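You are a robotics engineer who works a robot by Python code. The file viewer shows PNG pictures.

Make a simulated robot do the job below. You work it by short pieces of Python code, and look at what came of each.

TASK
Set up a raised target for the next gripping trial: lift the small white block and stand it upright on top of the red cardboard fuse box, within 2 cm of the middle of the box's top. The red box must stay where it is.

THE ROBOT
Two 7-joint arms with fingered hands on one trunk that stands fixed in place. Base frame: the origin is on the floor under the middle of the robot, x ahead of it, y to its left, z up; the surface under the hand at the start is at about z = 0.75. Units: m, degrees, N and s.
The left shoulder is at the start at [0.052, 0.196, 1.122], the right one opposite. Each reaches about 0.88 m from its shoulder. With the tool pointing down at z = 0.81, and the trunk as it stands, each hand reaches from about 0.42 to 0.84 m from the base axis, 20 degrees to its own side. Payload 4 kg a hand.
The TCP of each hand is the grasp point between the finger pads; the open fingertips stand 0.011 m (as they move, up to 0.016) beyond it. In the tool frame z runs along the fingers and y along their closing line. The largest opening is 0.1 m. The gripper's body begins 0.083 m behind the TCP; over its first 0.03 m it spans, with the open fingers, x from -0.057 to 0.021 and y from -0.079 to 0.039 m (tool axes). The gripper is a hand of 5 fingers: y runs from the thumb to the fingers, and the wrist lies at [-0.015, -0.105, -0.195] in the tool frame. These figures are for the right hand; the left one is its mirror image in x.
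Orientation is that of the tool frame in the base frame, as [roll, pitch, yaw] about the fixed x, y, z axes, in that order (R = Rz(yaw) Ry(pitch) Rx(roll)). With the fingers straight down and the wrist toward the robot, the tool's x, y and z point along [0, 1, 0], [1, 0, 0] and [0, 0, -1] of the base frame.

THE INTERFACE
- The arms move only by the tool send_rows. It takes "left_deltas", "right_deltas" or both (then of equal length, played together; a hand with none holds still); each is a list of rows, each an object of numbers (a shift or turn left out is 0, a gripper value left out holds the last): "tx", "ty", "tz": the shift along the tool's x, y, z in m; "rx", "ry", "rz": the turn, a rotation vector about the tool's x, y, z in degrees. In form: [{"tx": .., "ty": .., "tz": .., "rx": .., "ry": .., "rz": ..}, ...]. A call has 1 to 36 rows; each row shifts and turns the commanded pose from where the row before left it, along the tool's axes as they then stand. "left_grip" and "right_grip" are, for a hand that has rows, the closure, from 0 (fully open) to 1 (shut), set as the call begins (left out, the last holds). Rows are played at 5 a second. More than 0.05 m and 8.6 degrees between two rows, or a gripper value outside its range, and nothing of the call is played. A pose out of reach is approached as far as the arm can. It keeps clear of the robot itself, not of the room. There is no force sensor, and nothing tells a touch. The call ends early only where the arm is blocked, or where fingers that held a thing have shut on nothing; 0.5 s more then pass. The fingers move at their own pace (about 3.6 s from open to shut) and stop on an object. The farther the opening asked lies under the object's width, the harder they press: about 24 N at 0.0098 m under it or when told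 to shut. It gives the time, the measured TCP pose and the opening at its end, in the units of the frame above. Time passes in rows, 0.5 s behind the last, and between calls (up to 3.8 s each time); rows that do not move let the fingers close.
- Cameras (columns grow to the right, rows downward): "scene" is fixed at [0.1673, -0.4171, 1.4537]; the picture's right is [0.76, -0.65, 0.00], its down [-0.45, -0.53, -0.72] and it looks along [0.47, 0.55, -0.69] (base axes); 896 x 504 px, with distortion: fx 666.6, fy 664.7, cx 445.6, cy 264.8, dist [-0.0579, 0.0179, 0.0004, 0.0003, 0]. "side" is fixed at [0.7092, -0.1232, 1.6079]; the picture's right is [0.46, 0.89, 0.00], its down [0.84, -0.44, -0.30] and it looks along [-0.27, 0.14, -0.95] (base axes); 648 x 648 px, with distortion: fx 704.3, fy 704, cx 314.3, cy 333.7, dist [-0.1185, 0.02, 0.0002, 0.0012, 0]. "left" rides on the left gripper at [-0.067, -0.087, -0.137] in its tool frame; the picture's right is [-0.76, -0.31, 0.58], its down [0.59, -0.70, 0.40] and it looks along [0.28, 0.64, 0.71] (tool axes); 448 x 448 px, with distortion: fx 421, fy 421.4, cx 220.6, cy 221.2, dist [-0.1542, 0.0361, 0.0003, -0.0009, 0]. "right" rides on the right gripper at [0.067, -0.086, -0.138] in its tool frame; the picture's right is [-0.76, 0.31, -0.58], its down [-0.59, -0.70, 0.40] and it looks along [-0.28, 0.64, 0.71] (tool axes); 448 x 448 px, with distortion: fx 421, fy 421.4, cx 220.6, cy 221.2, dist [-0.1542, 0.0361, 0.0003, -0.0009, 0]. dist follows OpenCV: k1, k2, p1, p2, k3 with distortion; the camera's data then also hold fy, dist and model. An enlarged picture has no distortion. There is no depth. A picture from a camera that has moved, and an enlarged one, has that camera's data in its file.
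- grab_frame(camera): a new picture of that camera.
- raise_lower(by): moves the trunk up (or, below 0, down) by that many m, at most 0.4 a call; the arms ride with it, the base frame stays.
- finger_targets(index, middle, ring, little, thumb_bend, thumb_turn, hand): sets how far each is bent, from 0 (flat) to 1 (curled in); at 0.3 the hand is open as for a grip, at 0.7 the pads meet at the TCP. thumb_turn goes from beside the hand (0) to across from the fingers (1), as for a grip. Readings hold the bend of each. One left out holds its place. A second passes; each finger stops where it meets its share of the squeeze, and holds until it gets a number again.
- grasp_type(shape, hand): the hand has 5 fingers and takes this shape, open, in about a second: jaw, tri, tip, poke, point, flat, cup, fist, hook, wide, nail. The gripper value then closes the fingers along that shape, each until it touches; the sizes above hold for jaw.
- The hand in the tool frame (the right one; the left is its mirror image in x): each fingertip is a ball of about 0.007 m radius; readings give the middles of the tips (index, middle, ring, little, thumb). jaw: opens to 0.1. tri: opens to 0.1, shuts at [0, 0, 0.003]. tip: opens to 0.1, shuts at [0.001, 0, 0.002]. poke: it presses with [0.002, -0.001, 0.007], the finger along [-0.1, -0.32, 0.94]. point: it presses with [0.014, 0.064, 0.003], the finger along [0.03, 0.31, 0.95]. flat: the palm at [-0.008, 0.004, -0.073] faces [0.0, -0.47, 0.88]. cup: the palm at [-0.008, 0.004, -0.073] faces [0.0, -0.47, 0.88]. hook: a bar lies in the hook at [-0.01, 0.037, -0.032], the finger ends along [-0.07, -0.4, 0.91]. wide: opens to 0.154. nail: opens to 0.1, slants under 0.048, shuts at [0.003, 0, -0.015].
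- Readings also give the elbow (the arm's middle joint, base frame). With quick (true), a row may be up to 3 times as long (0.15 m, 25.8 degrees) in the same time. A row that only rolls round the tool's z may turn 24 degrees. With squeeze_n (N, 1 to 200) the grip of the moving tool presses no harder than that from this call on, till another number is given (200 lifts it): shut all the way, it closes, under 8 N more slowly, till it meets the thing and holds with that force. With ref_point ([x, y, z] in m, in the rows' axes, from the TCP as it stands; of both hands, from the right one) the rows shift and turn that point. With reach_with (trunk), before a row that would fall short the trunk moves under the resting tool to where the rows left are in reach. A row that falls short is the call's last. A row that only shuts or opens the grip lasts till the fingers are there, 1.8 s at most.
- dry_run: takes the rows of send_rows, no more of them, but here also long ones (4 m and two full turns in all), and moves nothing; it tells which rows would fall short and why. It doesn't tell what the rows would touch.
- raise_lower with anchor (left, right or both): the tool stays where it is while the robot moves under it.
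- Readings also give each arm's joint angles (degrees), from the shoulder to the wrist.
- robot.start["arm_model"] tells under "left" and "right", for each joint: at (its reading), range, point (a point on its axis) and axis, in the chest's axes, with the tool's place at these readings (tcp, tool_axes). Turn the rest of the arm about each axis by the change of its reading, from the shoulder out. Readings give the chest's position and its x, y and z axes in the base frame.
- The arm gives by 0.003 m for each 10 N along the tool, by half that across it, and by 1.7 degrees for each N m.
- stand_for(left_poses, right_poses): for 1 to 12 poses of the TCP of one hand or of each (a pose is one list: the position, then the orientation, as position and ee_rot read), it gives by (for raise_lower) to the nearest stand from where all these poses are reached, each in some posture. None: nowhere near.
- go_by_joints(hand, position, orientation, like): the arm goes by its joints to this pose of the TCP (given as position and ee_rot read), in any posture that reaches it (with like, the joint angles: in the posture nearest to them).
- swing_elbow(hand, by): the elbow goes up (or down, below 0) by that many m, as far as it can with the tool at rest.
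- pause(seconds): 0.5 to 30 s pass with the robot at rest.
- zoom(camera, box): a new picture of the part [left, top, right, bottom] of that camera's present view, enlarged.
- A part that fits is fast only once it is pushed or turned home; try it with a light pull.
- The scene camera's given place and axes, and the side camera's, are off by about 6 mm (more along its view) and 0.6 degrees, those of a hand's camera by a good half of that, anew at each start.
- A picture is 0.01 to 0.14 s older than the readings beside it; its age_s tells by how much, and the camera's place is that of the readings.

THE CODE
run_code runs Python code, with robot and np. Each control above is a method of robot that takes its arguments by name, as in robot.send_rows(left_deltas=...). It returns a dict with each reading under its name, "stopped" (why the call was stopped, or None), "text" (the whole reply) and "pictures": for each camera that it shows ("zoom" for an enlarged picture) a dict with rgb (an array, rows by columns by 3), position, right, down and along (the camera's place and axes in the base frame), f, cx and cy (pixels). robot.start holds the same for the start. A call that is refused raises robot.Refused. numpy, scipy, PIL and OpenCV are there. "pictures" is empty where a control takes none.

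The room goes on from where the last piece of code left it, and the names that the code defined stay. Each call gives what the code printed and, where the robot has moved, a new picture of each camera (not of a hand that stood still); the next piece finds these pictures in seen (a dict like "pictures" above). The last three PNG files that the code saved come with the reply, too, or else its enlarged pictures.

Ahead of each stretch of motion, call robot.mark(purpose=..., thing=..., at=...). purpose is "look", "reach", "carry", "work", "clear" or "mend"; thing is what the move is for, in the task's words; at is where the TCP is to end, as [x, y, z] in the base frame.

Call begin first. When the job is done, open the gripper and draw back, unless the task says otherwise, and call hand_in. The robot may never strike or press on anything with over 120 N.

Request:
begin()

```text
The code runs in /workdir/runs/start0.
clock: 0.0
left_position: [0.4897, 0.1165, 1.0431]
left_ee_rot: [-179.9, 0.0, 90.1]
left_finger_gap: 0.0997
left_shape: jaw
left_bend: [0.3, 0.3, 0.3, 0.3, 0.3, 0.98]
left_fingertips: [[-0.0059, 0.055, -0.0001], [0.0115, 0.057, 0.0034], [0.0281, 0.0581, 0.0003], [0.0432, 0.0542, -0.0206], [0.0004, -0.0579, 0.0031]]
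left_joint angles: [77.4, 36.6, -45.1, 125.4, 55.6, -115.2, 63.3]
left_elbow: [0.3312, 0.3829, 1.05]
right_position: [0.5438, -0.2938, 1.0334]
right_ee_rot: [179.9, 0.0, 90.0]
right_finger_gap: 0.0998
right_shape: jaw
right_bend: [0.3, 0.3, 0.3, 0.3, 0.3, 0.98]
right_fingertips: [[0.0062, 0.0547, -0.0004], [-0.0111, 0.0566, 0.0036], [-0.0277, 0.0567, -0.0005], [-0.0425, 0.0533, -0.0209], [0.0001, -0.0584, 0.0038]]
right_joint angles: [62.1, 52.4, -24.3, 112.9, 56.7, -102.4, 33.5]
right_elbow: [0.2508, -0.4609, 1.0228]
trunk travel left (down, up): [-0.321, 0.426]
chest position: [0.0318, 0.0006, 1.1246]
chest axes: [[0.9943, -0.0001, -0.1063], [0.0002, 1.0, 0.0], [0.1063, -0.0001, 0.9943]]
at 0 s; pictures: scene, right, left, side
```

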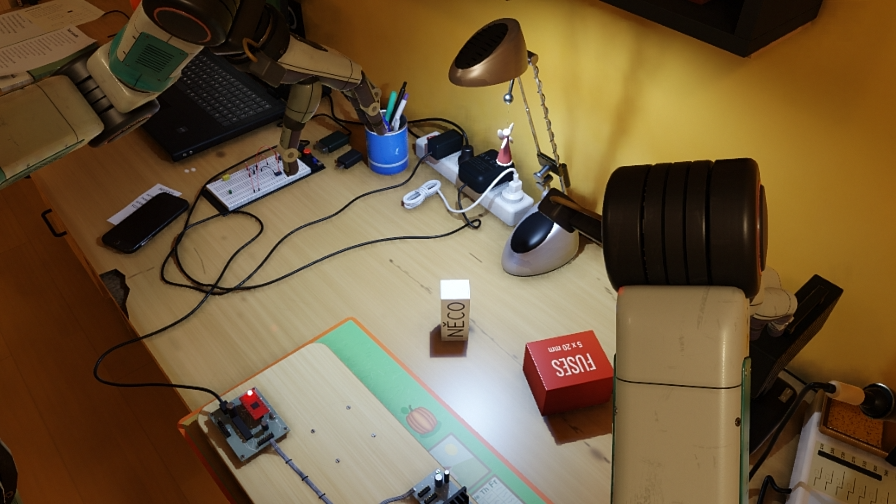

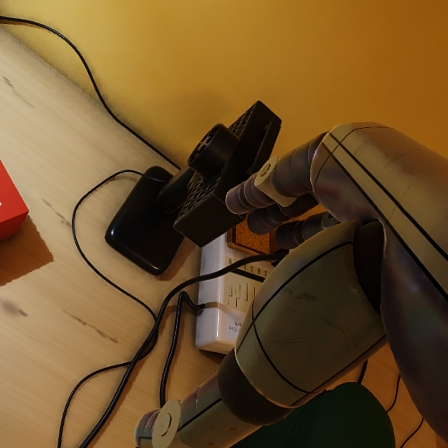

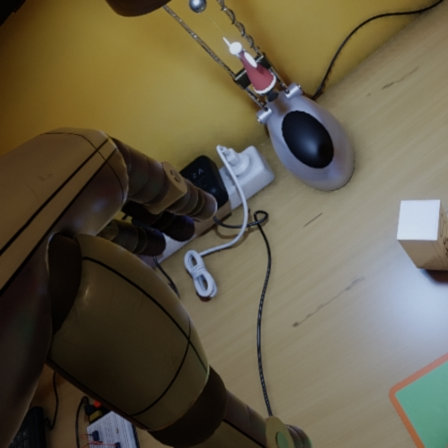

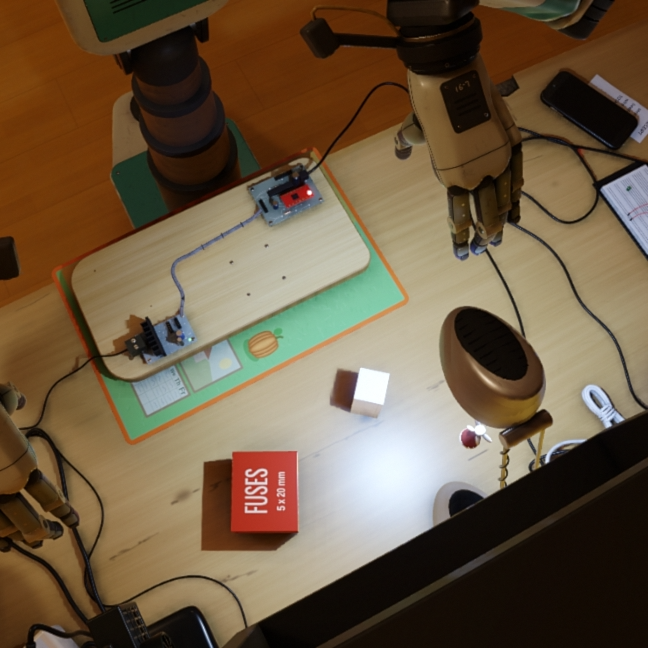

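```python
import numpy as np, cv2
from PIL import Image
S=robot.start
print(S.keys())
for k,v in S['pictures'].items():
    print(k,{a:b for a,b in v.items() if a!='rgb'})
print(S['arm_model'])
z1=robot.zoom(camera='scene',box=[400,255,512,367])
z2=robot.zoom(camera='scene',box=[505,310,635,440])
z3=robot.zoom(camera='side',box=[310,335,420,445])
for z in (z1,z2,z3):
    print({a:(b if a!='rgb' else b.shape) for a,b in z['pictures']['zoom'].items()})
```

```text
dict_keys(['stopped', 'text', 'clock', 'left_position', 'left_ee_rot', 'left_finger_gap', 'left_shape', 'left_bend', 'left_fingertips', 'left_joint angles', 'left_elbow', 'right_position', 'right_ee_rot', 'right_finger_gap', 'right_shape', 'right_bend', 'right_fingertips', 'right_joint angles', 'right_elbow', 'trunk travel left (down, up)', 'chest position', 'chest axes', 'pictures', 'arm_model'])
scene {'position': array([ 0.1673, -0.4171,  1.4537]), 'right': array([ 0.7589, -0.6513,  0.    ]), 'down': array([-0.4516, -0.5262, -0.7205]), 'along': array([ 0.4692,  0.5468, -0.6934]), 'f': 666.6, 'cx': 445.6, 'cy': 264.8, 'fy': 664.7, 'dist': array([-0.0579,  0.0179,  0.0004,  0.0003,  0.    ]), 'model': 'radial', 'age_s': 0.047}
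right {'position': array([ 0.4572, -0.2274,  1.1707]), 'right': array([ 0.3077, -0.7563,  0.5774]), 'down': array([-0.7036, -0.5894, -0.397 ]), 'along': array([ 0.6406, -0.284 , -0.7134]), 'f': 421.0, 'cx': 220.6, 'cy': 221.2, 'fy': 421.4, 'dist': array([-0.1542,  0.0361,  0.0003, -0.0009,  0.    ]), 'model': 'radial', 'age_s': 0.025}
left {'position': array([0.4031, 0.0491, 1.1789]), 'right': array([-0.3066, -0.7571, -0.5768]), 'down': array([-0.7045,  0.588 , -0.3974]), 'along': array([ 0.6401,  0.2845, -0.7136]), 'f': 421.0, 'cx': 220.6, 'cy': 221.2, 'fy': 421.4, 'dist': array([-0.1542,  0.0361,  0.0003, -0.0009,  0.    ]), 'model': 'radial', 'age_s': 0.039}
side {'position': array([ 0.7092, -0.1232,  1.6079]), 'right': array([0.4643, 0.8857, 0.    ]), 'down': array([ 0.8442, -0.4425, -0.3025]), 'along': array([-0.268 ,  0.1405, -0.9531]), 'f': 704.3, 'cx': 314.3, 'cy': 333.7, 'fy': 704.0, 'dist': array([-0.1185,  0.02  ,  0.0002,  0.0012,  0.    ]), 'model': 'radial', 'age_s': 0.017}
{'left': {'at': [77.44, 36.58, -45.09, 125.39, 55.62, -115.17, 63.33], 'range': [[-66.0, 170.0], [-23.0, 147.0], [-147.0, 147.0], [2.0, 144.0], [-164.0, 164.0], [-115.0, 115.0], [-172.0, 172.0]], 'point': [[0.0195, 0.1253, 0.0003], [0.0195, 0.1962, 0.0003], [0.1002, 0.2576, -0.0177], [0.3057, 0.3834, -0.0414], [0.3358, 0.3062, 0.0244], [0.3373, 0.132, 0.1511], [0.3748, 0.132, 0.1109]], 'axis': [[0.0, -1.0, 0.0], [0.2171, 0.0, 0.9762], [-0.7839, -0.5959, 0.1744], [0.2569, -0.567, -0.7827], [-0.0067, 0.8088, -0.5881], [-0.6525, -0.4492, -0.6103], [-0.6829, -0.0003, 0.7305]], 'slides': [False, False, False, False, False, False, False], 'tcp': [0.4625, 0.117, -0.0316], 'tool_axes': [[-0.0005, 1.0, 0.0], [0.9944, 0.0005, 0.1058], [0.1058, 0.0, -0.9944]]}, 'right': {'at': [62.06, 52.38, -24.29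, 112.94, 56.71, -102.39, 33.53], 'range': [[-66.0, 170.0], [-23.0, 147.0], [-147.0, 147.0], [2.0, 144.0], [-164.0, 164.0], [-115.0, 115.0], [-172.0, 172.0]], 'point': [[0.0195, -0.1252, 0.0003], [0.0195, -0.1961, 0.0003], [0.075, -0.2777, -0.0291], [0.2264, -0.4603, -0.0779], [0.2953, -0.4248, -0.0059], [0.3918, -0.3084, 0.1476], [0.4294, -0.3085, 0.1074]], 'axis': [[0.0, -1.0, 0.0], [-0.4681, 0.0, -0.8837], [0.5395, -0.7921, -0.2857], [-0.4453, -0.5564, 0.7015], [0.4478, 0.5401, 0.7126], [0.4037, -0.8332, 0.3778], [0.6831, -0.0002, -0.7303]], 'slides': [False, False, False, False, False, False, False], 'tcp': [0.5171, -0.2935, -0.0351], 'tool_axes': [[-0.0003, 1.0, -0.0005], [0.9944, 0.0004, 0.1061], [0.1061, -0.0005, -0.9944]]}}
{'position': array([ 0.1673, -0.4171,  1.4537]), 'right': array([ 0.7589, -0.6513,  0.    ]), 'down': array([-0.4516, -0.5262, -0.7205]), 'along': array([ 0.4692,  0.5468, -0.6934]), 'f': 2997.4, 'cx': 400.9, 'cy': 44.0, 'age_s': 0.047, 'rgb': (506, 896, 3)}
{'position': array([ 0.1673, -0.4171,  1.4537]), 'right': array([ 0.7589, -0.6513,  0.    ]), 'down': array([-0.4516, -0.5262, -0.7205]), 'along': array([ 0.4692,  0.5468, -0.6934]), 'f': 2559.0, 'cx': -32.6, 'cy': -174.3, 'age_s': 0.047, 'rgb': (506, 896, 3)}
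{'position': array([ 0.7092, -0.1232,  1.6079]), 'right': array([0.4643, 0.8857, 0.    ]), 'down': array([ 0.8442, -0.4425, -0.3025]), 'along': array([-0.268 ,  0.1405, -0.9531]), 'f': 4126.3, 'cx': 25.4, 'cy': -7.8, 'age_s': 0.017, 'rgb': (648, 648, 3)}
at 0 s; pictures: 002_zoom.png, 003_zoom.png, 004_zoom.png
```

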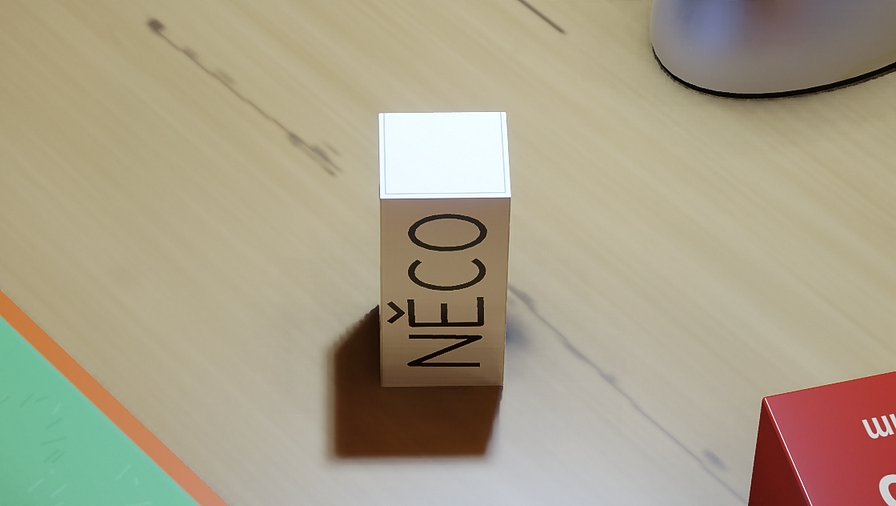

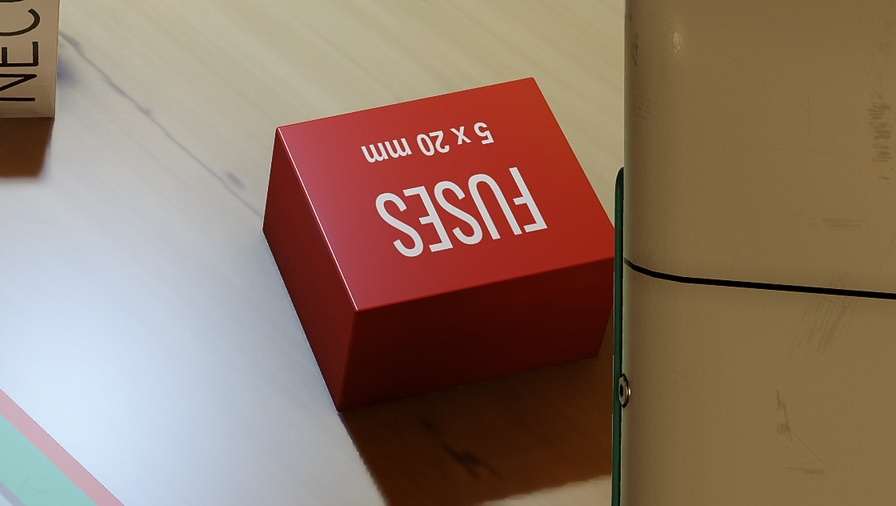

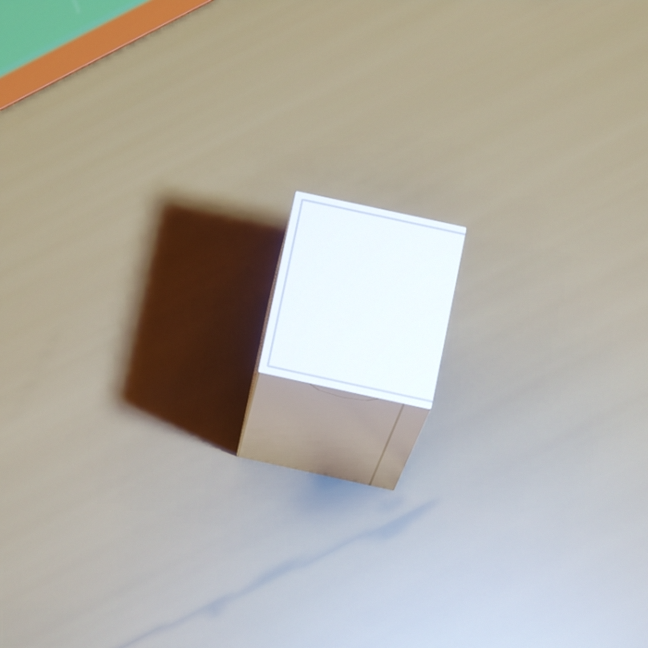

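```python
z4=robot.zoom(camera='side',box=[205,435,325,555])
z5=robot.zoom(camera='left',box=[348,180,448,280])
z6=robot.zoom(camera='side',box=[400,280,600,540])
Z=[None]+[z['pictures']['zoom'] for z in (z1,z2,z3,z4,z5,z6)]
def ray(c,u,v):
    if 'dist' in c:
        K=np.array([[c['f'],0,c['cx']],[0,c['fy'],c['cy']],[0,0,1]])
        x,y=cv2.undistortPoints(np.array([[[u,v]]],float),K,c['dist'])[0,0]
    else:
        x,y=(u-c['cx'])/c['f'],(v-c['cy'])/c['f']
    d=c['right']*x+c['down']*y+c['along']
    return c['position'],d/np.linalg.norm(d)
def atz(c,u,v,z):
    p,d=ray(c,u,v); return p+d*(z-p[2])/d[2]
def tri(*obs):
    A=np.zeros((3,3));b=np.zeros(3);R=[]
    for c,u,v in obs:
        p,d=ray(c,u,v);M=np.eye(3)-np.outer(d,d);A+=M;b+=M@p;R.append((p,M))
    X=np.linalg.solve(A,b)
    return X,[float(np.linalg.norm(M@(X-p))) for p,M in R]
def proj(c,X):
    q=np.array(X)-c['position'];x,y=q@c['right']/(q@c['along']),q@c['down']/(q@c['along'])
    if 'dist' in c:
        k1,k2,p1,p2,k3=c['dist'];r=x*x+y*y;s=1+k1*r+k2*r*r
        x,y=x*s+2*p1*x*y+p2*(r+2*x*x),y*s+p1*(r+2*y*y)+2*p2*x*y
    return np.array([c['cx']+c['f']*x,c['cy']+c.get('fy',c['f'])*y])
np.set_printoptions(precision=4,suppress=True)
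# block top corners: scene -> side
for a,b in [((380.5,198),(296,191)),((511,197),(259,372)),((506,112),(431,408)),((378.5,113),(466,228))]:
    print(tri((Z[1],*a),(Z[3],*b)))
print('bottom',tri((Z[1],503,386),(Z[3],238,455)))
```

```text
(array([0.5469, 0.025 , 0.8288]), [0.006440002927709836, 0.006440002927709907])
(array([0.5754, 0.0012, 0.8289]), [0.006311775205941423, 0.006311775205941368])
(array([0.5969, 0.0271, 0.8292]), [0.006388721837382251, 0.006388721837382464])
(array([0.5686, 0.051 , 0.8288]), [0.0067552480279881545, 0.006755248027988177])
bottom (array([0.5751, 0.0015, 0.7451]), [0.006248254443432559, 0.00624825444343245])
at 0 s; pictures: 005_zoom.png, 006_zoom.png, 007_zoom.png
```

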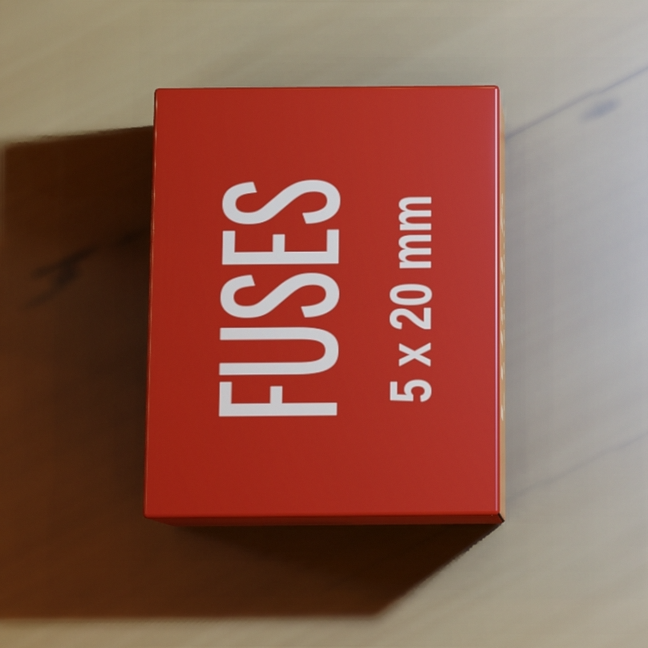

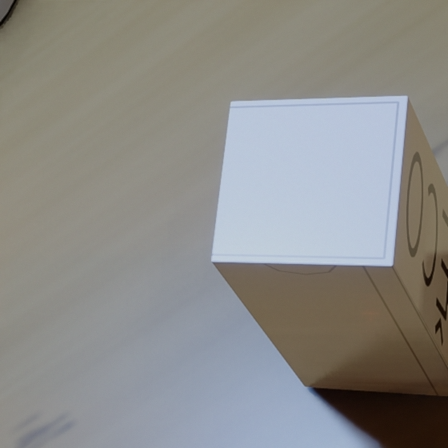

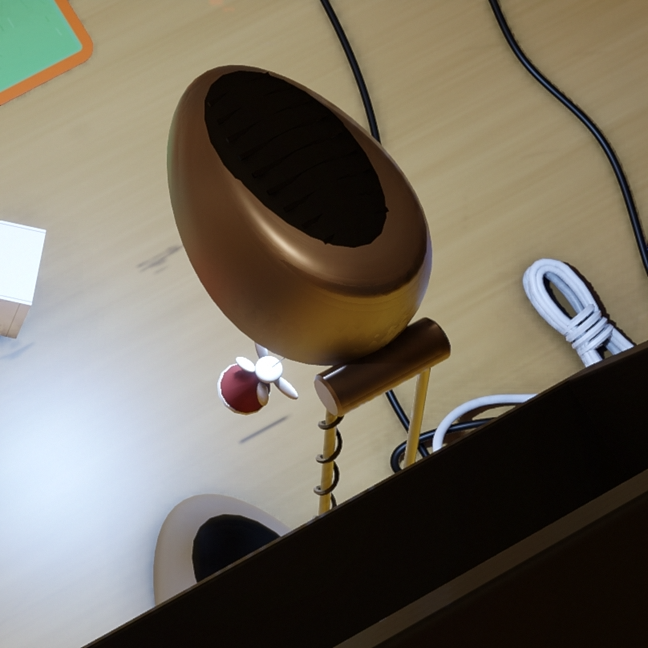

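```python
blk=[((380.5,198),(296,191),(393,266)),((511,197),(259,372),(407,96)),((506,112),(431,408),(231,101)),((378.5,113),(466,228),(212,261))]
for a,b,c in blk:
    print('sc+L',tri((Z[1],*a),(Z[5],*c)),'sd+L',tri((Z[3],*b),(Z[5],*c)))
box=[((356,311),(156,88)),((278,128),(498,86)),((533,77),(499,513))]
for a,b in box: print(tri((Z[2],*a),(Z[4],*b)))
P=S['pictures']
print('lamp',tri((P['scene'],487,42),(P['side'],491,343)))
z7=robot.zoom(camera='right',box=[0,150,110,260])
z8=robot.zoom(camera='side',box=[380,110,550,280])
z9=robot.zoom(camera='scene',box=[250,60,420,190])
Z+=[z['pictures']['zoom'] for z in (z7,z8,z9)]
```

```text
sc+L (array([0.5399, 0.02  , 0.8453]), [0.004746189481749645, 0.004746189481749893]) sd+L (array([0.551 , 0.0183, 0.8318]), [0.000739222159813992, 0.0007392221598139949])
sc+L (array([ 0.5677, -0.0027,  0.8447]), [0.0042940473978748265, 0.004294047397874921]) sd+L (array([ 0.5792, -0.0052,  0.8319]), [0.0005951819805162279, 0.0005951819805161855])
sc+L (array([0.5876, 0.0219, 0.8465]), [0.004038163831057817, 0.0040381638310578085]) sd+L (array([0.6007, 0.0206, 0.832 ]), [0.000598702199188755, 0.0005987021991887805])
sc+L (array([0.5596, 0.0444, 0.8473]), [0.004592172098156284, 0.004592172098156162]) sd+L (array([0.5728, 0.044 , 0.8313]), [0.0007158841394649535, 0.0007158841394649851])
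(array([ 0.5616, -0.1484,  0.8016]), [0.005334169369152095, 0.0053341693691521625])
(array([ 0.5954, -0.0823,  0.8013]), [0.005586143843683091, 0.005586143843683008])
(array([ 0.675 , -0.1228,  0.8025]), [0.005647790427488266, 0.005647790427488368])
lamp (array([0.6377, 0.0574, 1.1371]), [0.004804418234166087, 0.0048044182341661695])
at 0 s; pictures: 008_zoom.png, 009_zoom.png, 010_zoom.png
```

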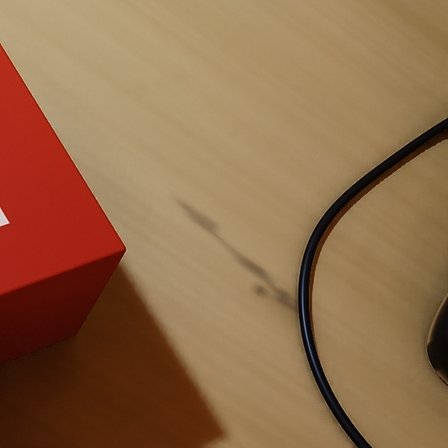

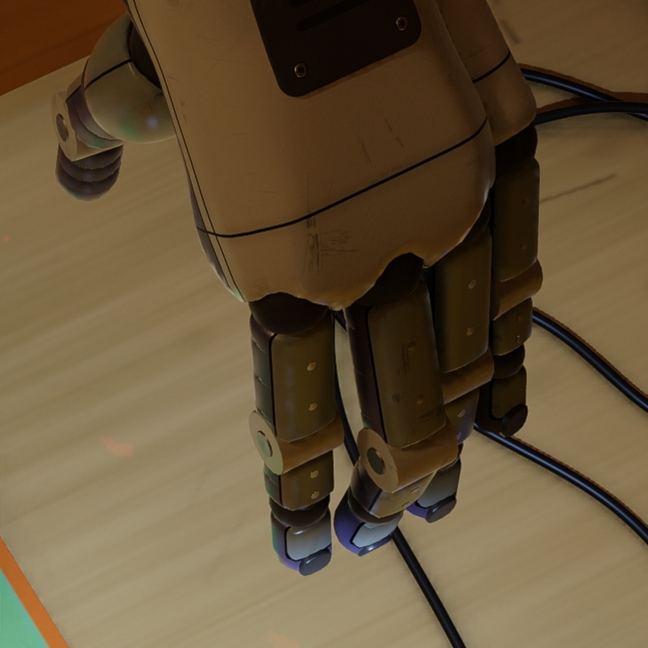

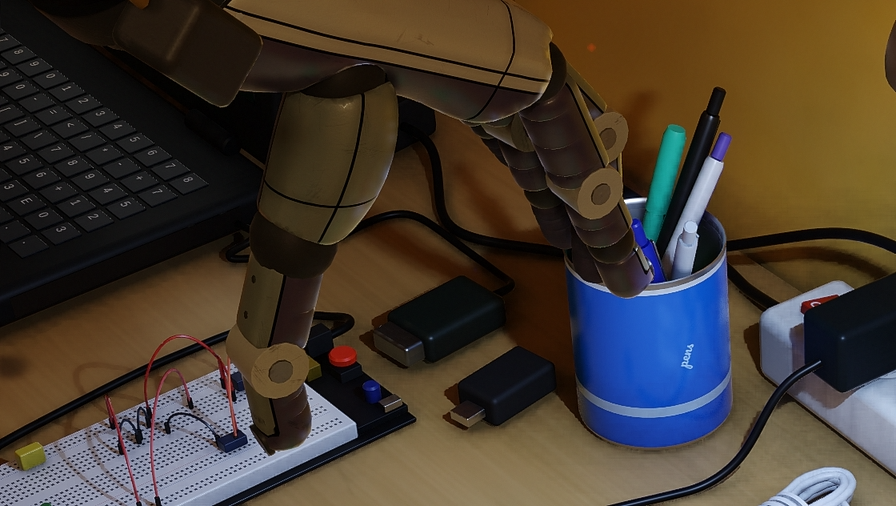

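```python
from scipy.spatial.transform import Rotation as Rot
from scipy.optimize import least_squares
def Rm(e): return Rot.from_euler('xyz',e,degrees=True).as_matrix()
RL=Rm(S['left_ee_rot']);pL=np.array(S['left_position'])
tipsL=[pL+RL@np.array(t) for t in S['left_fingertips']]
for t in tipsL: print(t,proj(Z[8],t),proj(Z[9],t),proj(P['left'],t))
RR=Rm(S['right_ee_rot']);pR=np.array(S['right_position'])
tipsR=[pR+RR@np.array(t) for t in S['right_fingertips']]
for t in tipsR: print(t,proj(P['side'],t),proj(P['right'],t))
print(tri((Z[7],125,250),(Z[4],145,516)))
z10=robot.zoom(camera='side',box=[0,440,120,560])
Z.append(z10['pictures']['zoom'])
for t in tipsR: print(proj(Z[10],t))
```

```text
[0.5447 0.1107 1.0431] [309.3947 544.3455] [679.4436 275.6071] [196.5459 201.5286]
[0.5467 0.1281 1.0396] [373.0252 526.0512] [649.9267 259.2586] [174.4283 222.5034]
[0.5478 0.1447 1.0427] [437.6347 494.6806] [619.1115 226.6106] [146.8738 237.5078]
[0.5439 0.1598 1.0636] [506.3404 414.7673] [573.8065 149.7961] [ 97.356  245.1597]
[0.4318 0.1168 1.0401] [ 92.4751 171.7852] [341.9499 421.3471] [279.2921 441.1926]
[ 0.5985 -0.2876  1.0339] [ 69.8652 523.5268] [241.13   201.4521]
[ 0.6004 -0.3049  1.0299] [ 53.2542 535.5339] [262.5449 222.8053]
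[ 0.6005 -0.3215  1.034 ] [ 33.0553 544.7611] [291.0389 238.4938]
[ 0.5971 -0.3363  1.0544] [  4.5903 548.7024] [339.4466 245.6289]
[ 0.4854 -0.2937  1.0295] [ 16.0482 405.6765] [154.2009 441.1846]
(array([ 0.6452, -0.1943,  0.8123]), [0.001675951650504697, 0.001675951650504634])
[380.0948 439.0576]
[290.6618 503.8416]
[181.5125 555.2504]
[ 27.1978 580.8636]
[ 105.5223 -163.0127]
at 0 s; pictures: 011_zoom.png
```

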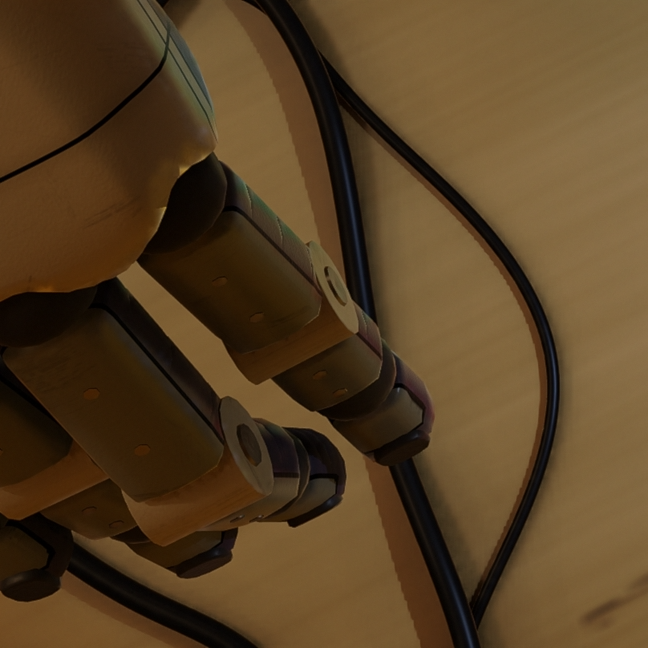

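```python
cams=['scene','side','left','right']
camof={1:'scene',2:'scene',3:'side',4:'side',5:'left',6:'side',7:'right',8:'side',9:'scene',10:'side'}
def adj(c,d):
    R=Rot.from_rotvec(d[3:]).as_matrix();c=dict(c)
    c['position']=c['position']+d[:3]
    for k in('right','down','along'):c[k]=R@c[k]
    return c
def corner(p,sx,sy,top,zt):
    x,y,yaw,a,b,h=p
    return np.array([x+np.cos(yaw)*sx*a/2-np.sin(yaw)*sy*b/2,y+np.sin(yaw)*sx*a/2+np.cos(yaw)*sy*b/2,zt+h*top])
obsB=[]
for (a,b,c),s in zip(blk,[(-1,-1),(1,-1),(1,1),(-1,1)]):
    obsB+=[(1,a,*s,1),(3,b,*s,1),(5,c,*s,1)]
obsB+=[(1,(503,386),1,-1,0),(3,(238,455),1,-1,0),(1,(381.5,386),-1,-1,0),(3,(394,489),1,1,0),(5,(306,386),-1,1,0)]
obsR=[(2,(356,311),-1,-1,1),(4,(155,88),-1,-1,1),(2,(277,128),-1,1,1),(4,(499,86),-1,1,1),(2,(533,77),1,1,1),(4,(500,514),1,1,1),(4,(144,517),1,-1,1),(7,(126,250),1,-1,1),(7,(77,335),1,-1,0),(2,(339,412),-1,-1,0),(2,(263,231),-1,1,0),(2,(597,356),1,-1,0)]
ctl=[(8,(302,545),tipsL[0]),(8,(364,525),tipsL[1]),(8,(432,495),tipsL[2]),(8,(87,170),tipsL[4]),(9,(627,272),tipsL[0]),(9,(284,424),tipsL[4]),(10,(397,425),tipsR[0]),(10,(308,485),tipsR[1])]
def res(x):
    D={k:x[6*i:6*i+6] for i,k in enumerate(cams)};pb=x[24:30];pr=x[30:36];zt=x[36];r=[]
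    for k in cams:
        s=1 if k in('scene','side') else .55
        r+=list(D[k][:3]/(.005*s))+list(D[k][3:]/np.radians(.45*s))
    for O,p in((obsB,pb),(obsR,pr)):
        for i,uv,sx,sy,t in O: r+=list((proj(adj(Z[i],D[camof[i]]),corner(p,sx,sy,t,zt))-uv)/1.5)
    for i,uv,X in ctl: r+=list((proj(adj(Z[i],D[camof[i]]),X)-uv)/7)
    r.append((zt-.75)/.006)
    return np.array(r)
x0=np.r_[np.zeros(24),.575,.02,np.radians(-40),.037,.034,.083,.62,-.14,np.radians(-27),.09,.074,.055,.75]
f=least_squares(res,x0,x_scale=.01);X=f.x
sd=np.sqrt(np.diag(np.linalg.inv(f.jac.T@f.jac)))
D={k:X[6*i:6*i+6] for i,k in enumerate(cams)}
for k in cams: print(k,D[k][:3],np.degrees(D[k][3:]))
pb,pr,zt=X[24:30],X[30:36],X[36]
print('block',pb,np.degrees(pb[2]),sd[24:30]);print('box',pr,np.degrees(pr[2]),sd[30:36]);print(zt,sd[36],f.cost,np.abs(f.fun).max())
sc=adj(P['scene'],D['scene']);sdv=adj(P['side'],D['side'])
print('lamp vent',tri((sc,483,44),(sdv,491,343)))
print('lamp nose',tri((sc,450,75),(sdv,459,308)))
print('lamp vent front',tri((sc,457,67),(sdv,465,309)))
print('lamp vent back',tri((sc,506,25),(sdv,516,378)))
print('lamp base',tri((sc,535,228),(sdv,467,503)))
print('shelf?',tri((sc,745,57),(sdv,255,625)))
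```

```text
scene [ 0.0053 -0.0037 -0.0026] [-0.0679 -0.2049 -0.6316]
side [ 0.0013 -0.0011  0.0058] [-0.02   -0.1111 -0.0101]
left [0.0015 0.0001 0.002 ] [ 0.1718 -0.1109 -0.1053]
right [-0.0018 -0.0001 -0.0003] [0.0174 0.1786 0.0052]
block [ 0.5783  0.0195 -0.6984  0.0368  0.0337  0.083 ] -40.01729857267382 [0.0008 0.0008 0.0042 0.0002 0.0002 0.0007]
box [ 0.6239 -0.1419 -0.4746  0.0896  0.0746  0.0546] -27.193704714320983 [0.0008 0.0007 0.0032 0.0004 0.0004 0.0006]
0.749850298198177 0.0025094309208218636 8.704607147733793 1.4036263764359116
lamp vent (array([0.6422, 0.0537, 1.1361]), [0.0005719901617290034, 0.0005719901617291632])
lamp nose (array([0.6022, 0.058 , 1.1111]), [0.0015560955705929082, 0.0015560955705929008])
lamp vent front (array([0.6082, 0.0565, 1.1199]), [0.0005361996138727851, 0.0005361996138727064])
lamp vent back (array([0.6733, 0.0513, 1.1489]), [0.0003262701286470068, 0.00032627012864702004])
lamp base (array([0.745 , 0.043 , 0.8308]), [0.006172570943175267, 0.006172570943175446])
shelf? (array([ 0.7335, -0.1789,  1.1811]), [0.005767931345910273, 0.005767931345910208])
at 0 s; pictures: none, as the robot has not moved
```

```python
def Rh(h): return Rm([180,0,90+h])
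def rows_from(p0,R0,poses):
    out=[];p,R=np.array(p0),R0
    for q,Q in poses:
        t=R.T@(q-p);r=Rot.from_matrix(R.T@Q).as_rotvec(degrees=True)
        out.append(dict(zip(['tx','ty','tz','rx','ry','rz'],map(float,np.r_[t,r]))));p,R=q,Q
    return out
def bez(C,n):
    from math import comb
    C=np.array(C,float);m=len(C)-1;t=np.linspace(0,1,400)
    B=sum(comb(m,i)*((1-t)**(m-i)*t**i)[:,None]*C[i] for i in range(m+1))
    L=np.r_[0,np.cumsum(np.linalg.norm(np.diff(B,axis=0),axis=1))];L/=L[-1]
    u=np.arange(1,n+1)/n;s=3*u*u-2*u**3
    return np.c_[[np.interp(s,L,B[:,k]) for k in range(3)]].T,s
H=50.0;RG=Rh(H)
G=np.array([pb[0],pb[1],0.812])+RG[:,0]*0.0015
PRE=G+[0,0,0.06]
pts,s=bez([pR,[0.55,-0.17,0.97],[G[0],G[1]-0.01,0.94],PRE],16)
poses=[(q,Rh(H*min(1,si/0.92))) for q,si in zip(pts,s)]
rows1=rows_from(pR,RR,poses)
print(max(np.linalg.norm([r['tx'],r['ty'],r['tz']]) for r in rows1),max(abs(r['rz']) for r in rows1))
hand=[([-.015,-.105,-.195],.07),([-.015,-.05,-.135],.045),([-.015,.01,-.095],.045),([.067,-.086,-.138],.035),([0,.055,-.03],.03)]
obst={'lamp':[([.635,.055,1.11],.045),([.665,.053,1.12],.045)],'left':[(pL+RL@(np.array(c)*[-1,1,1]),r) for c,r in hand]+[(tipsL[4],.015),(tipsL[0],.015)]}
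for k,O in obst.items():
    print(k,min(np.linalg.norm(q+Q@np.array(c)-np.array(o))-r-ro for q,Q in poses for c,r in hand for o,ro in O))
PL=np.array([pr[0],pr[1],0.812+pr[5]])+RG[:,0]*0.0015
allp=poses+[(G,RG),(G+[0,0,.08],RG),(PL+[0,0,.025],RG),(PL,RG),(PL+[0,0,.08],RG)]
print(robot.dry_run(right_deltas=rows_from(pR,RR,allp))['text'])
```

```text
0.033858592843454806 5.068571671195644
lamp 0.040245189265998266
left 0.06542366363722546
every row is in reach
right fingertips at the last pose, as now bent (base frame): [[0.652, -0.095, 0.947], [0.666, -0.104, 0.943], [0.679, -0.115, 0.947], [0.688, -0.128, 0.968], [0.584, -0.185, 0.944]]
at 0 s; pictures: scene, side
```

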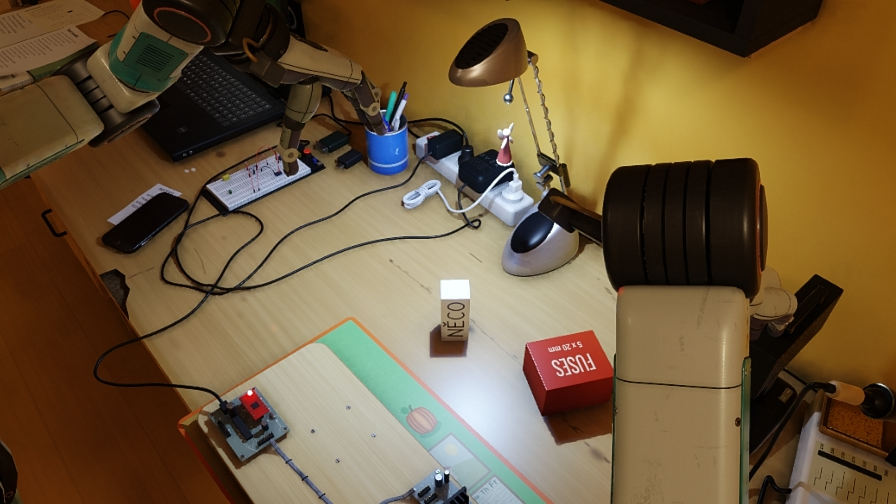

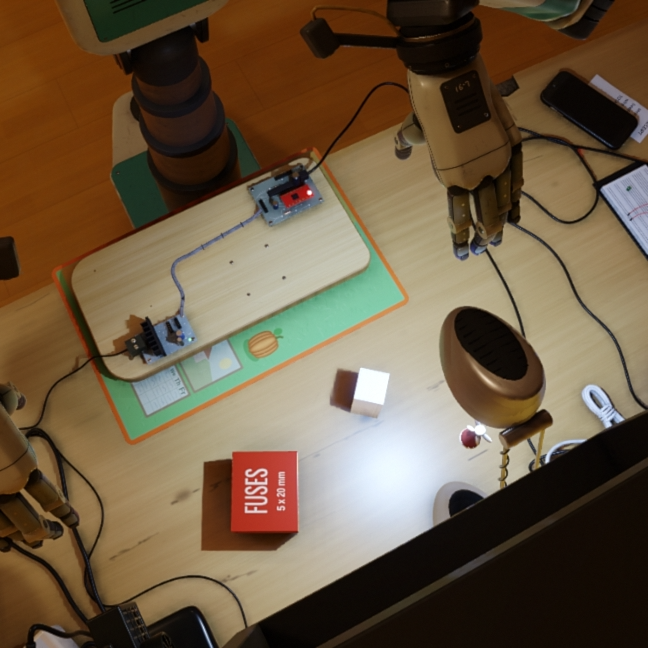

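```python
pts,s=bez([pR,[0.55,-0.17,0.955],[G[0],G[1]-0.015,0.92],PRE],16)
poses=[(q,Rh(H*min(1,si/0.92))) for q,si in zip(pts,s)]
robot.mark(purpose='reach',thing='small white block',at=[float(v) for v in G])
r=robot.grasp_type(shape='tri',hand='right')
r=robot.send_rows(right_deltas=rows_from(pR,RR,poses),right_grip=0.25)
print(r['text']);print(PRE)
```

```text
clock: 5.0
left_position: [0.4898, 0.117, 1.0431]
left_ee_rot: [-179.9, 0.0, 90.1]
left_finger_gap: 0.0997
left_shape: jaw
left_bend: [0.3, 0.3, 0.3, 0.3, 0.3, 0.98]
left_fingertips: [[-0.0059, 0.055, -0.0001], [0.0115, 0.057, 0.0034], [0.0281, 0.0581, 0.0003], [0.0432, 0.0542, -0.0206], [0.0004, -0.0579, 0.0031]]
left_joint angles: [77.4, 36.6, -45.0, 125.4, 55.7, -115.1, 63.3]
left_elbow: [0.331, 0.3841, 1.0514]
right_position: [0.575, 0.0212, 0.8722]
right_ee_rot: [-179.8, 0.1, 139.9]
right_finger_gap: 0.0727
right_shape: tri
right_bend: [0.41, 0.4, 0.94, 0.96, 0.4, 0.99]
right_fingertips: [[0.009, 0.044, 0.0032], [-0.0092, 0.0449, 0.0039], [-0.0231, -0.0162, -0.0404], [-0.0339, -0.0157, -0.0489], [0.0002, -0.0445, 0.0025]]
right_joint angles: [59.6, 19.8, -47.8, 95.8, 52.0, -79.8, 4.1]
right_elbow: [0.3291, -0.2912, 0.9428]
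right joints allow a turn about the tool's z of: [80.0, -110.0]
trunk travel left (down, up): [-0.321, 0.426]
chest position: [0.0318, 0.0007, 1.1246]
chest axes: [[0.9943, -0.0001, -0.1064], [0.0001, 1.0, 0.0], [0.1064, 0.0, 0.9943]]
[0.5772 0.0204 0.872 ]
at 5 s; pictures: scene, right, side
```

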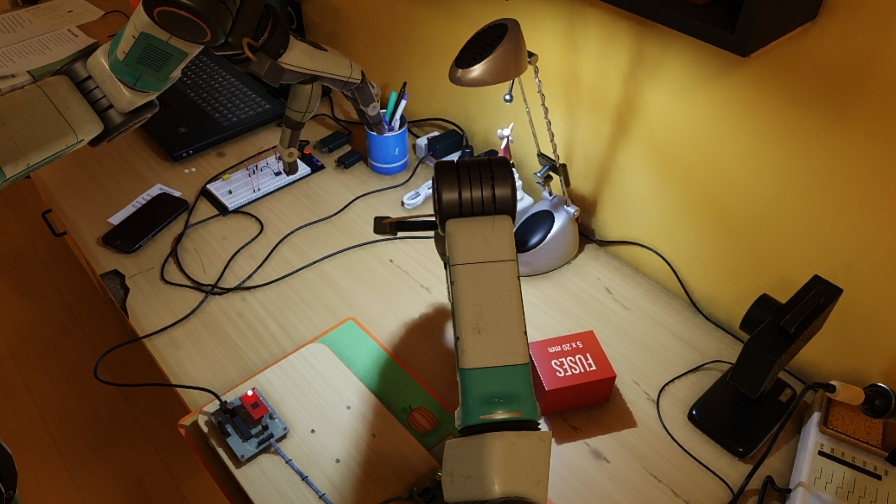

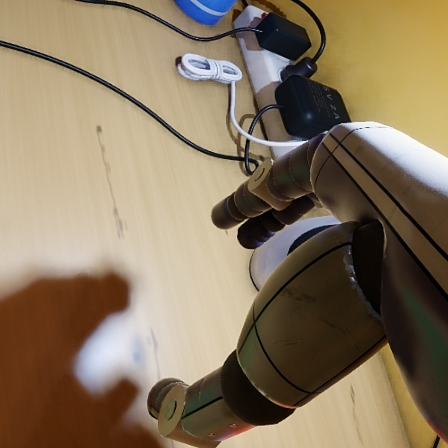

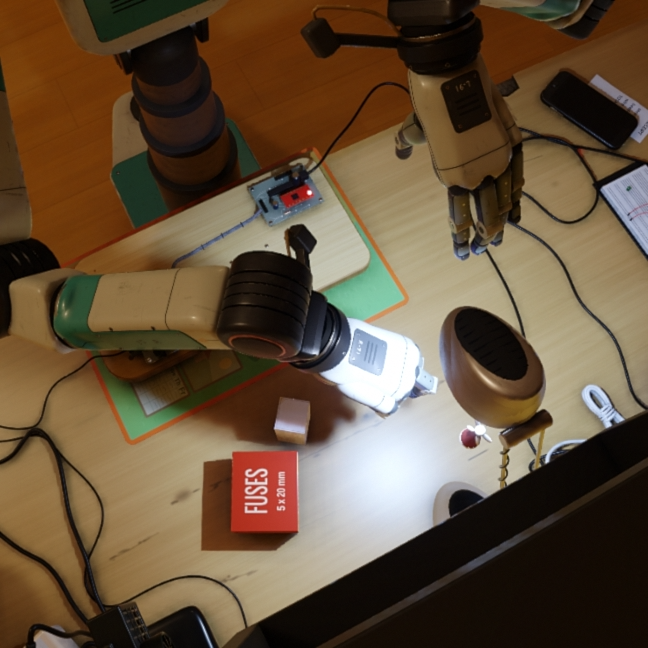

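```python
cur=r
za=robot.zoom(camera='side',box=[240,365,350,475])['pictures']['zoom']
zb=robot.zoom(camera='side',box=[205,435,325,555])['pictures']['zoom']
zc=robot.zoom(camera='scene',box=[440,290,640,440])['pictures']['zoom']
```

```text
at 5 s; pictures: 017_zoom.png, 018_zoom.png, 019_zoom.png
```

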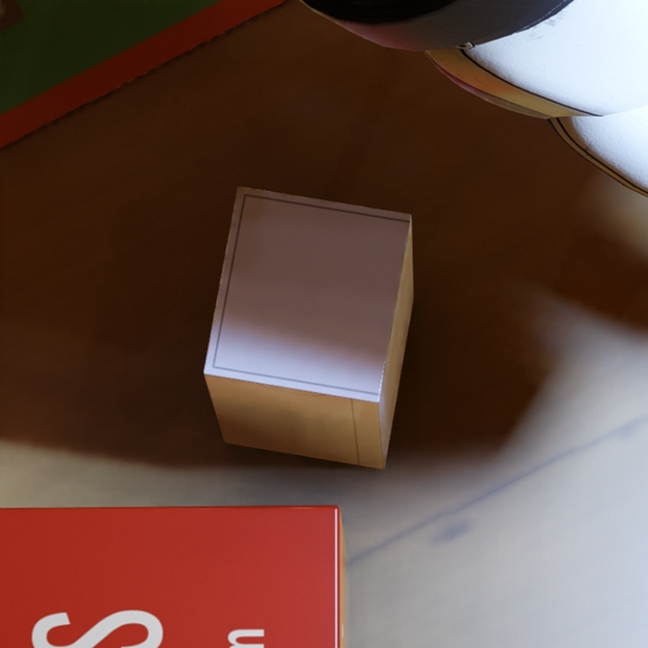

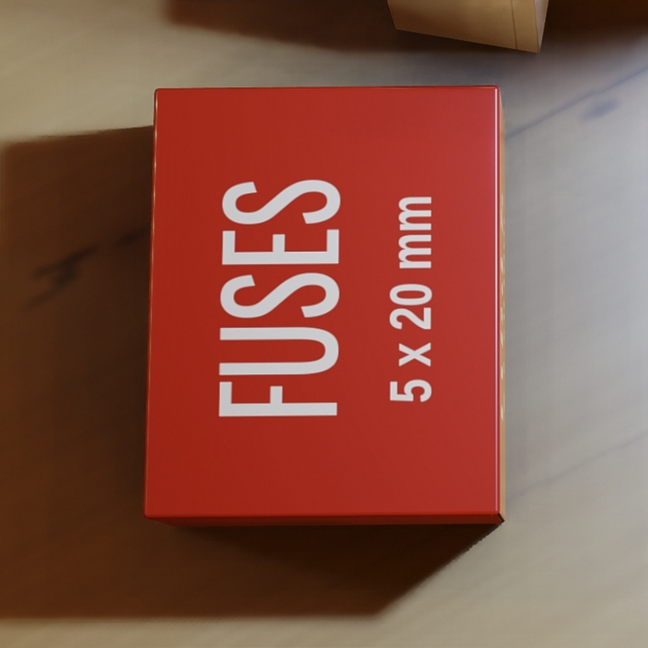

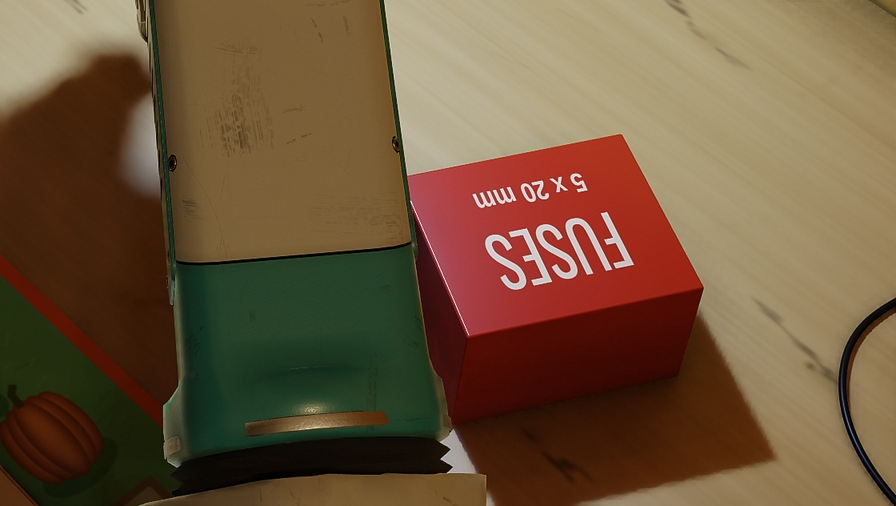

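```python
def fitblock(c,obs,z0,x0):
    def rs(x):
        p=np.r_[x[:3],pb[3:]]
        return np.concatenate([proj(c,corner(p,sx,sy,t,z0))-uv for uv,sx,sy,t in obs])
    f=least_squares(rs,x0,x_scale=.01);return f.x,f.fun
ca=adj(za,D['side'])
nb,e=fitblock(ca,[((238,186),-1,-1,1),((204,374),1,-1,1),((379,402),1,1,1),((412,214),-1,1,1),((225,442),1,-1,0),((385,468),1,1,0)],zt,pb[:3])
print(nb,np.degrees(nb[2]),e)
pb2=np.r_[nb,pb[3:]]
for s_ in [(-1,-1),(1,-1),(1,1),(-1,1)]: print(corner(pb2,*s_,1,zt),corner(pr,*s_,1,zt))
g=robot.grab_frame(camera='left')['pictures']['left']
Image.fromarray(g['rgb']).resize((896,896)).save('l.png')
zl=robot.zoom(camera='left',box=[298,60,448,260])['pictures']['zoom']
Image.fromarray(zl['rgb']).save('l2.png')
zr=robot.zoom(camera='right',box=[180,130,360,310])['pictures']['zoom']
Image.fromarray(zr['rgb']).save('r2.png')
```

```text
[ 0.5662 -0.0762 -0.6454] -36.981122666849764 [ 0.6617  0.9553  0.7164 -0.4773 -0.0028  0.0259 -1.3833  0.6862  0.8353
 -0.6203 -0.8328 -0.6045]
[ 0.5413 -0.0786  0.8328] [ 0.567  -0.1546  0.8044]
[ 0.5707 -0.1007  0.8328] [ 0.6467 -0.1955  0.8044]
[ 0.591  -0.0738  0.8328] [ 0.6808 -0.1292  0.8044]
[ 0.5616 -0.0516  0.8328] [ 0.6011 -0.0883  0.8044]
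at 5 s; pictures: l.png, l2.png, r2.png
```

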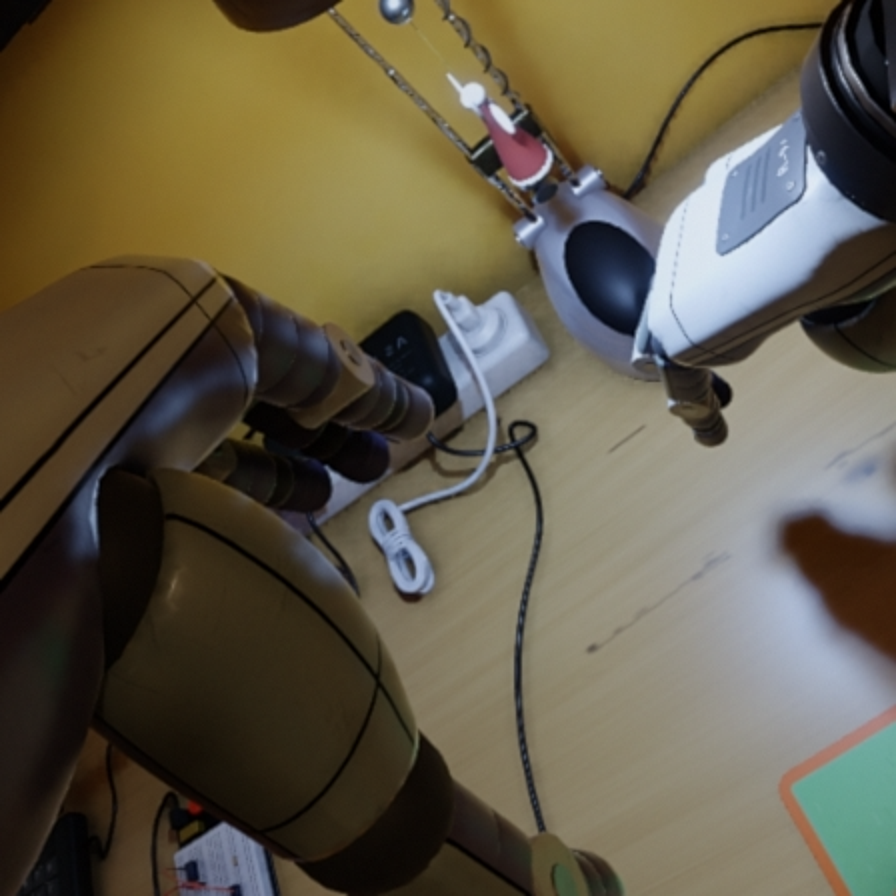

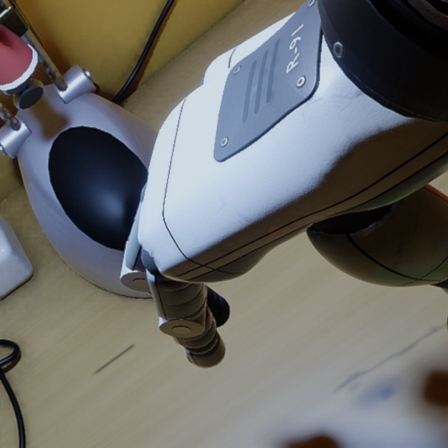

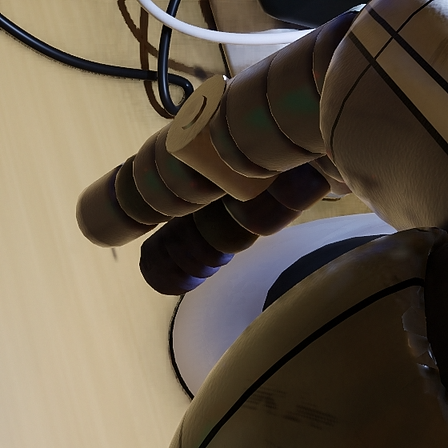

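```python
H=53.0;RG=Rh(H)
G=np.array([nb[0],nb[1],0.817])-RG[:,0]*0.0015
p0=np.array(cur['right_position']);R0=Rm(cur['right_ee_rot'])
PRE=G+[0,0,0.04]
pts,s=bez([p0,[(p0[0]+G[0])/2,(p0[1]+G[1])/2,0.872],[G[0],G[1]+0.005,0.872],PRE],7)
poses=[(q,Rh(50+3*si)) for q,si in zip(pts,s)]
robot.mark(purpose='reach',thing='small white block',at=[float(v) for v in G])
cur=robot.send_rows(right_deltas=rows_from(p0,R0,poses))
def show(r):
    for k in ['stopped','clock','right_position','right_ee_rot','right_finger_gap','right_bend','right_fingertips']:print(k,r[k])
show(cur);print(PRE)
def overlay(c,ps,name,sc=2):
    im=cv2.resize(np.ascontiguousarray(c['rgb']),None,fx=sc,fy=sc,interpolation=cv2.INTER_CUBIC)
    for p,z0 in ps:
        Sg=[(-1,-1),(1,-1),(1,1),(-1,1)]
        for i in range(4):
            for a,b in [((*Sg[i],1),(*Sg[(i+1)%4],1)),((*Sg[i],0),(*Sg[(i+1)%4],0)),((*Sg[i],0),(*Sg[i],1))]:
                u=(proj(c,corner(p,*a,z0))+.5)*sc;v=(proj(c,corner(p,*b,z0))+.5)*sc
                cv2.line(im,tuple(int(t) for t in u),tuple(int(t) for t in v),(0,255,0),1)
    Image.fromarray(im).save(name)
gr=robot.grab_frame(camera='right')['pictures']['right']
overlay(adj(gr,np.zeros(6)),[(pb2,zt),(pr,zt)],'ov.png')
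```

```text
stopped None
clock 6.7
right_position [0.5695, -0.0772, 0.8574]
right_ee_rot [179.6, -0.4, 143.3]
right_finger_gap 0.0727
right_bend [0.41, 0.4, 0.94, 0.96, 0.4, 0.99]
right_fingertips [[0.009, 0.044, 0.0032], [-0.0092, 0.0449, 0.0039], [-0.0231, -0.0162, -0.0404], [-0.0339, -0.0157, -0.0489], [0.0002, -0.0445, 0.0025]]
[ 0.5674 -0.0771  0.857 ]
at 7 s; pictures: scene, right, side, ov.png
```

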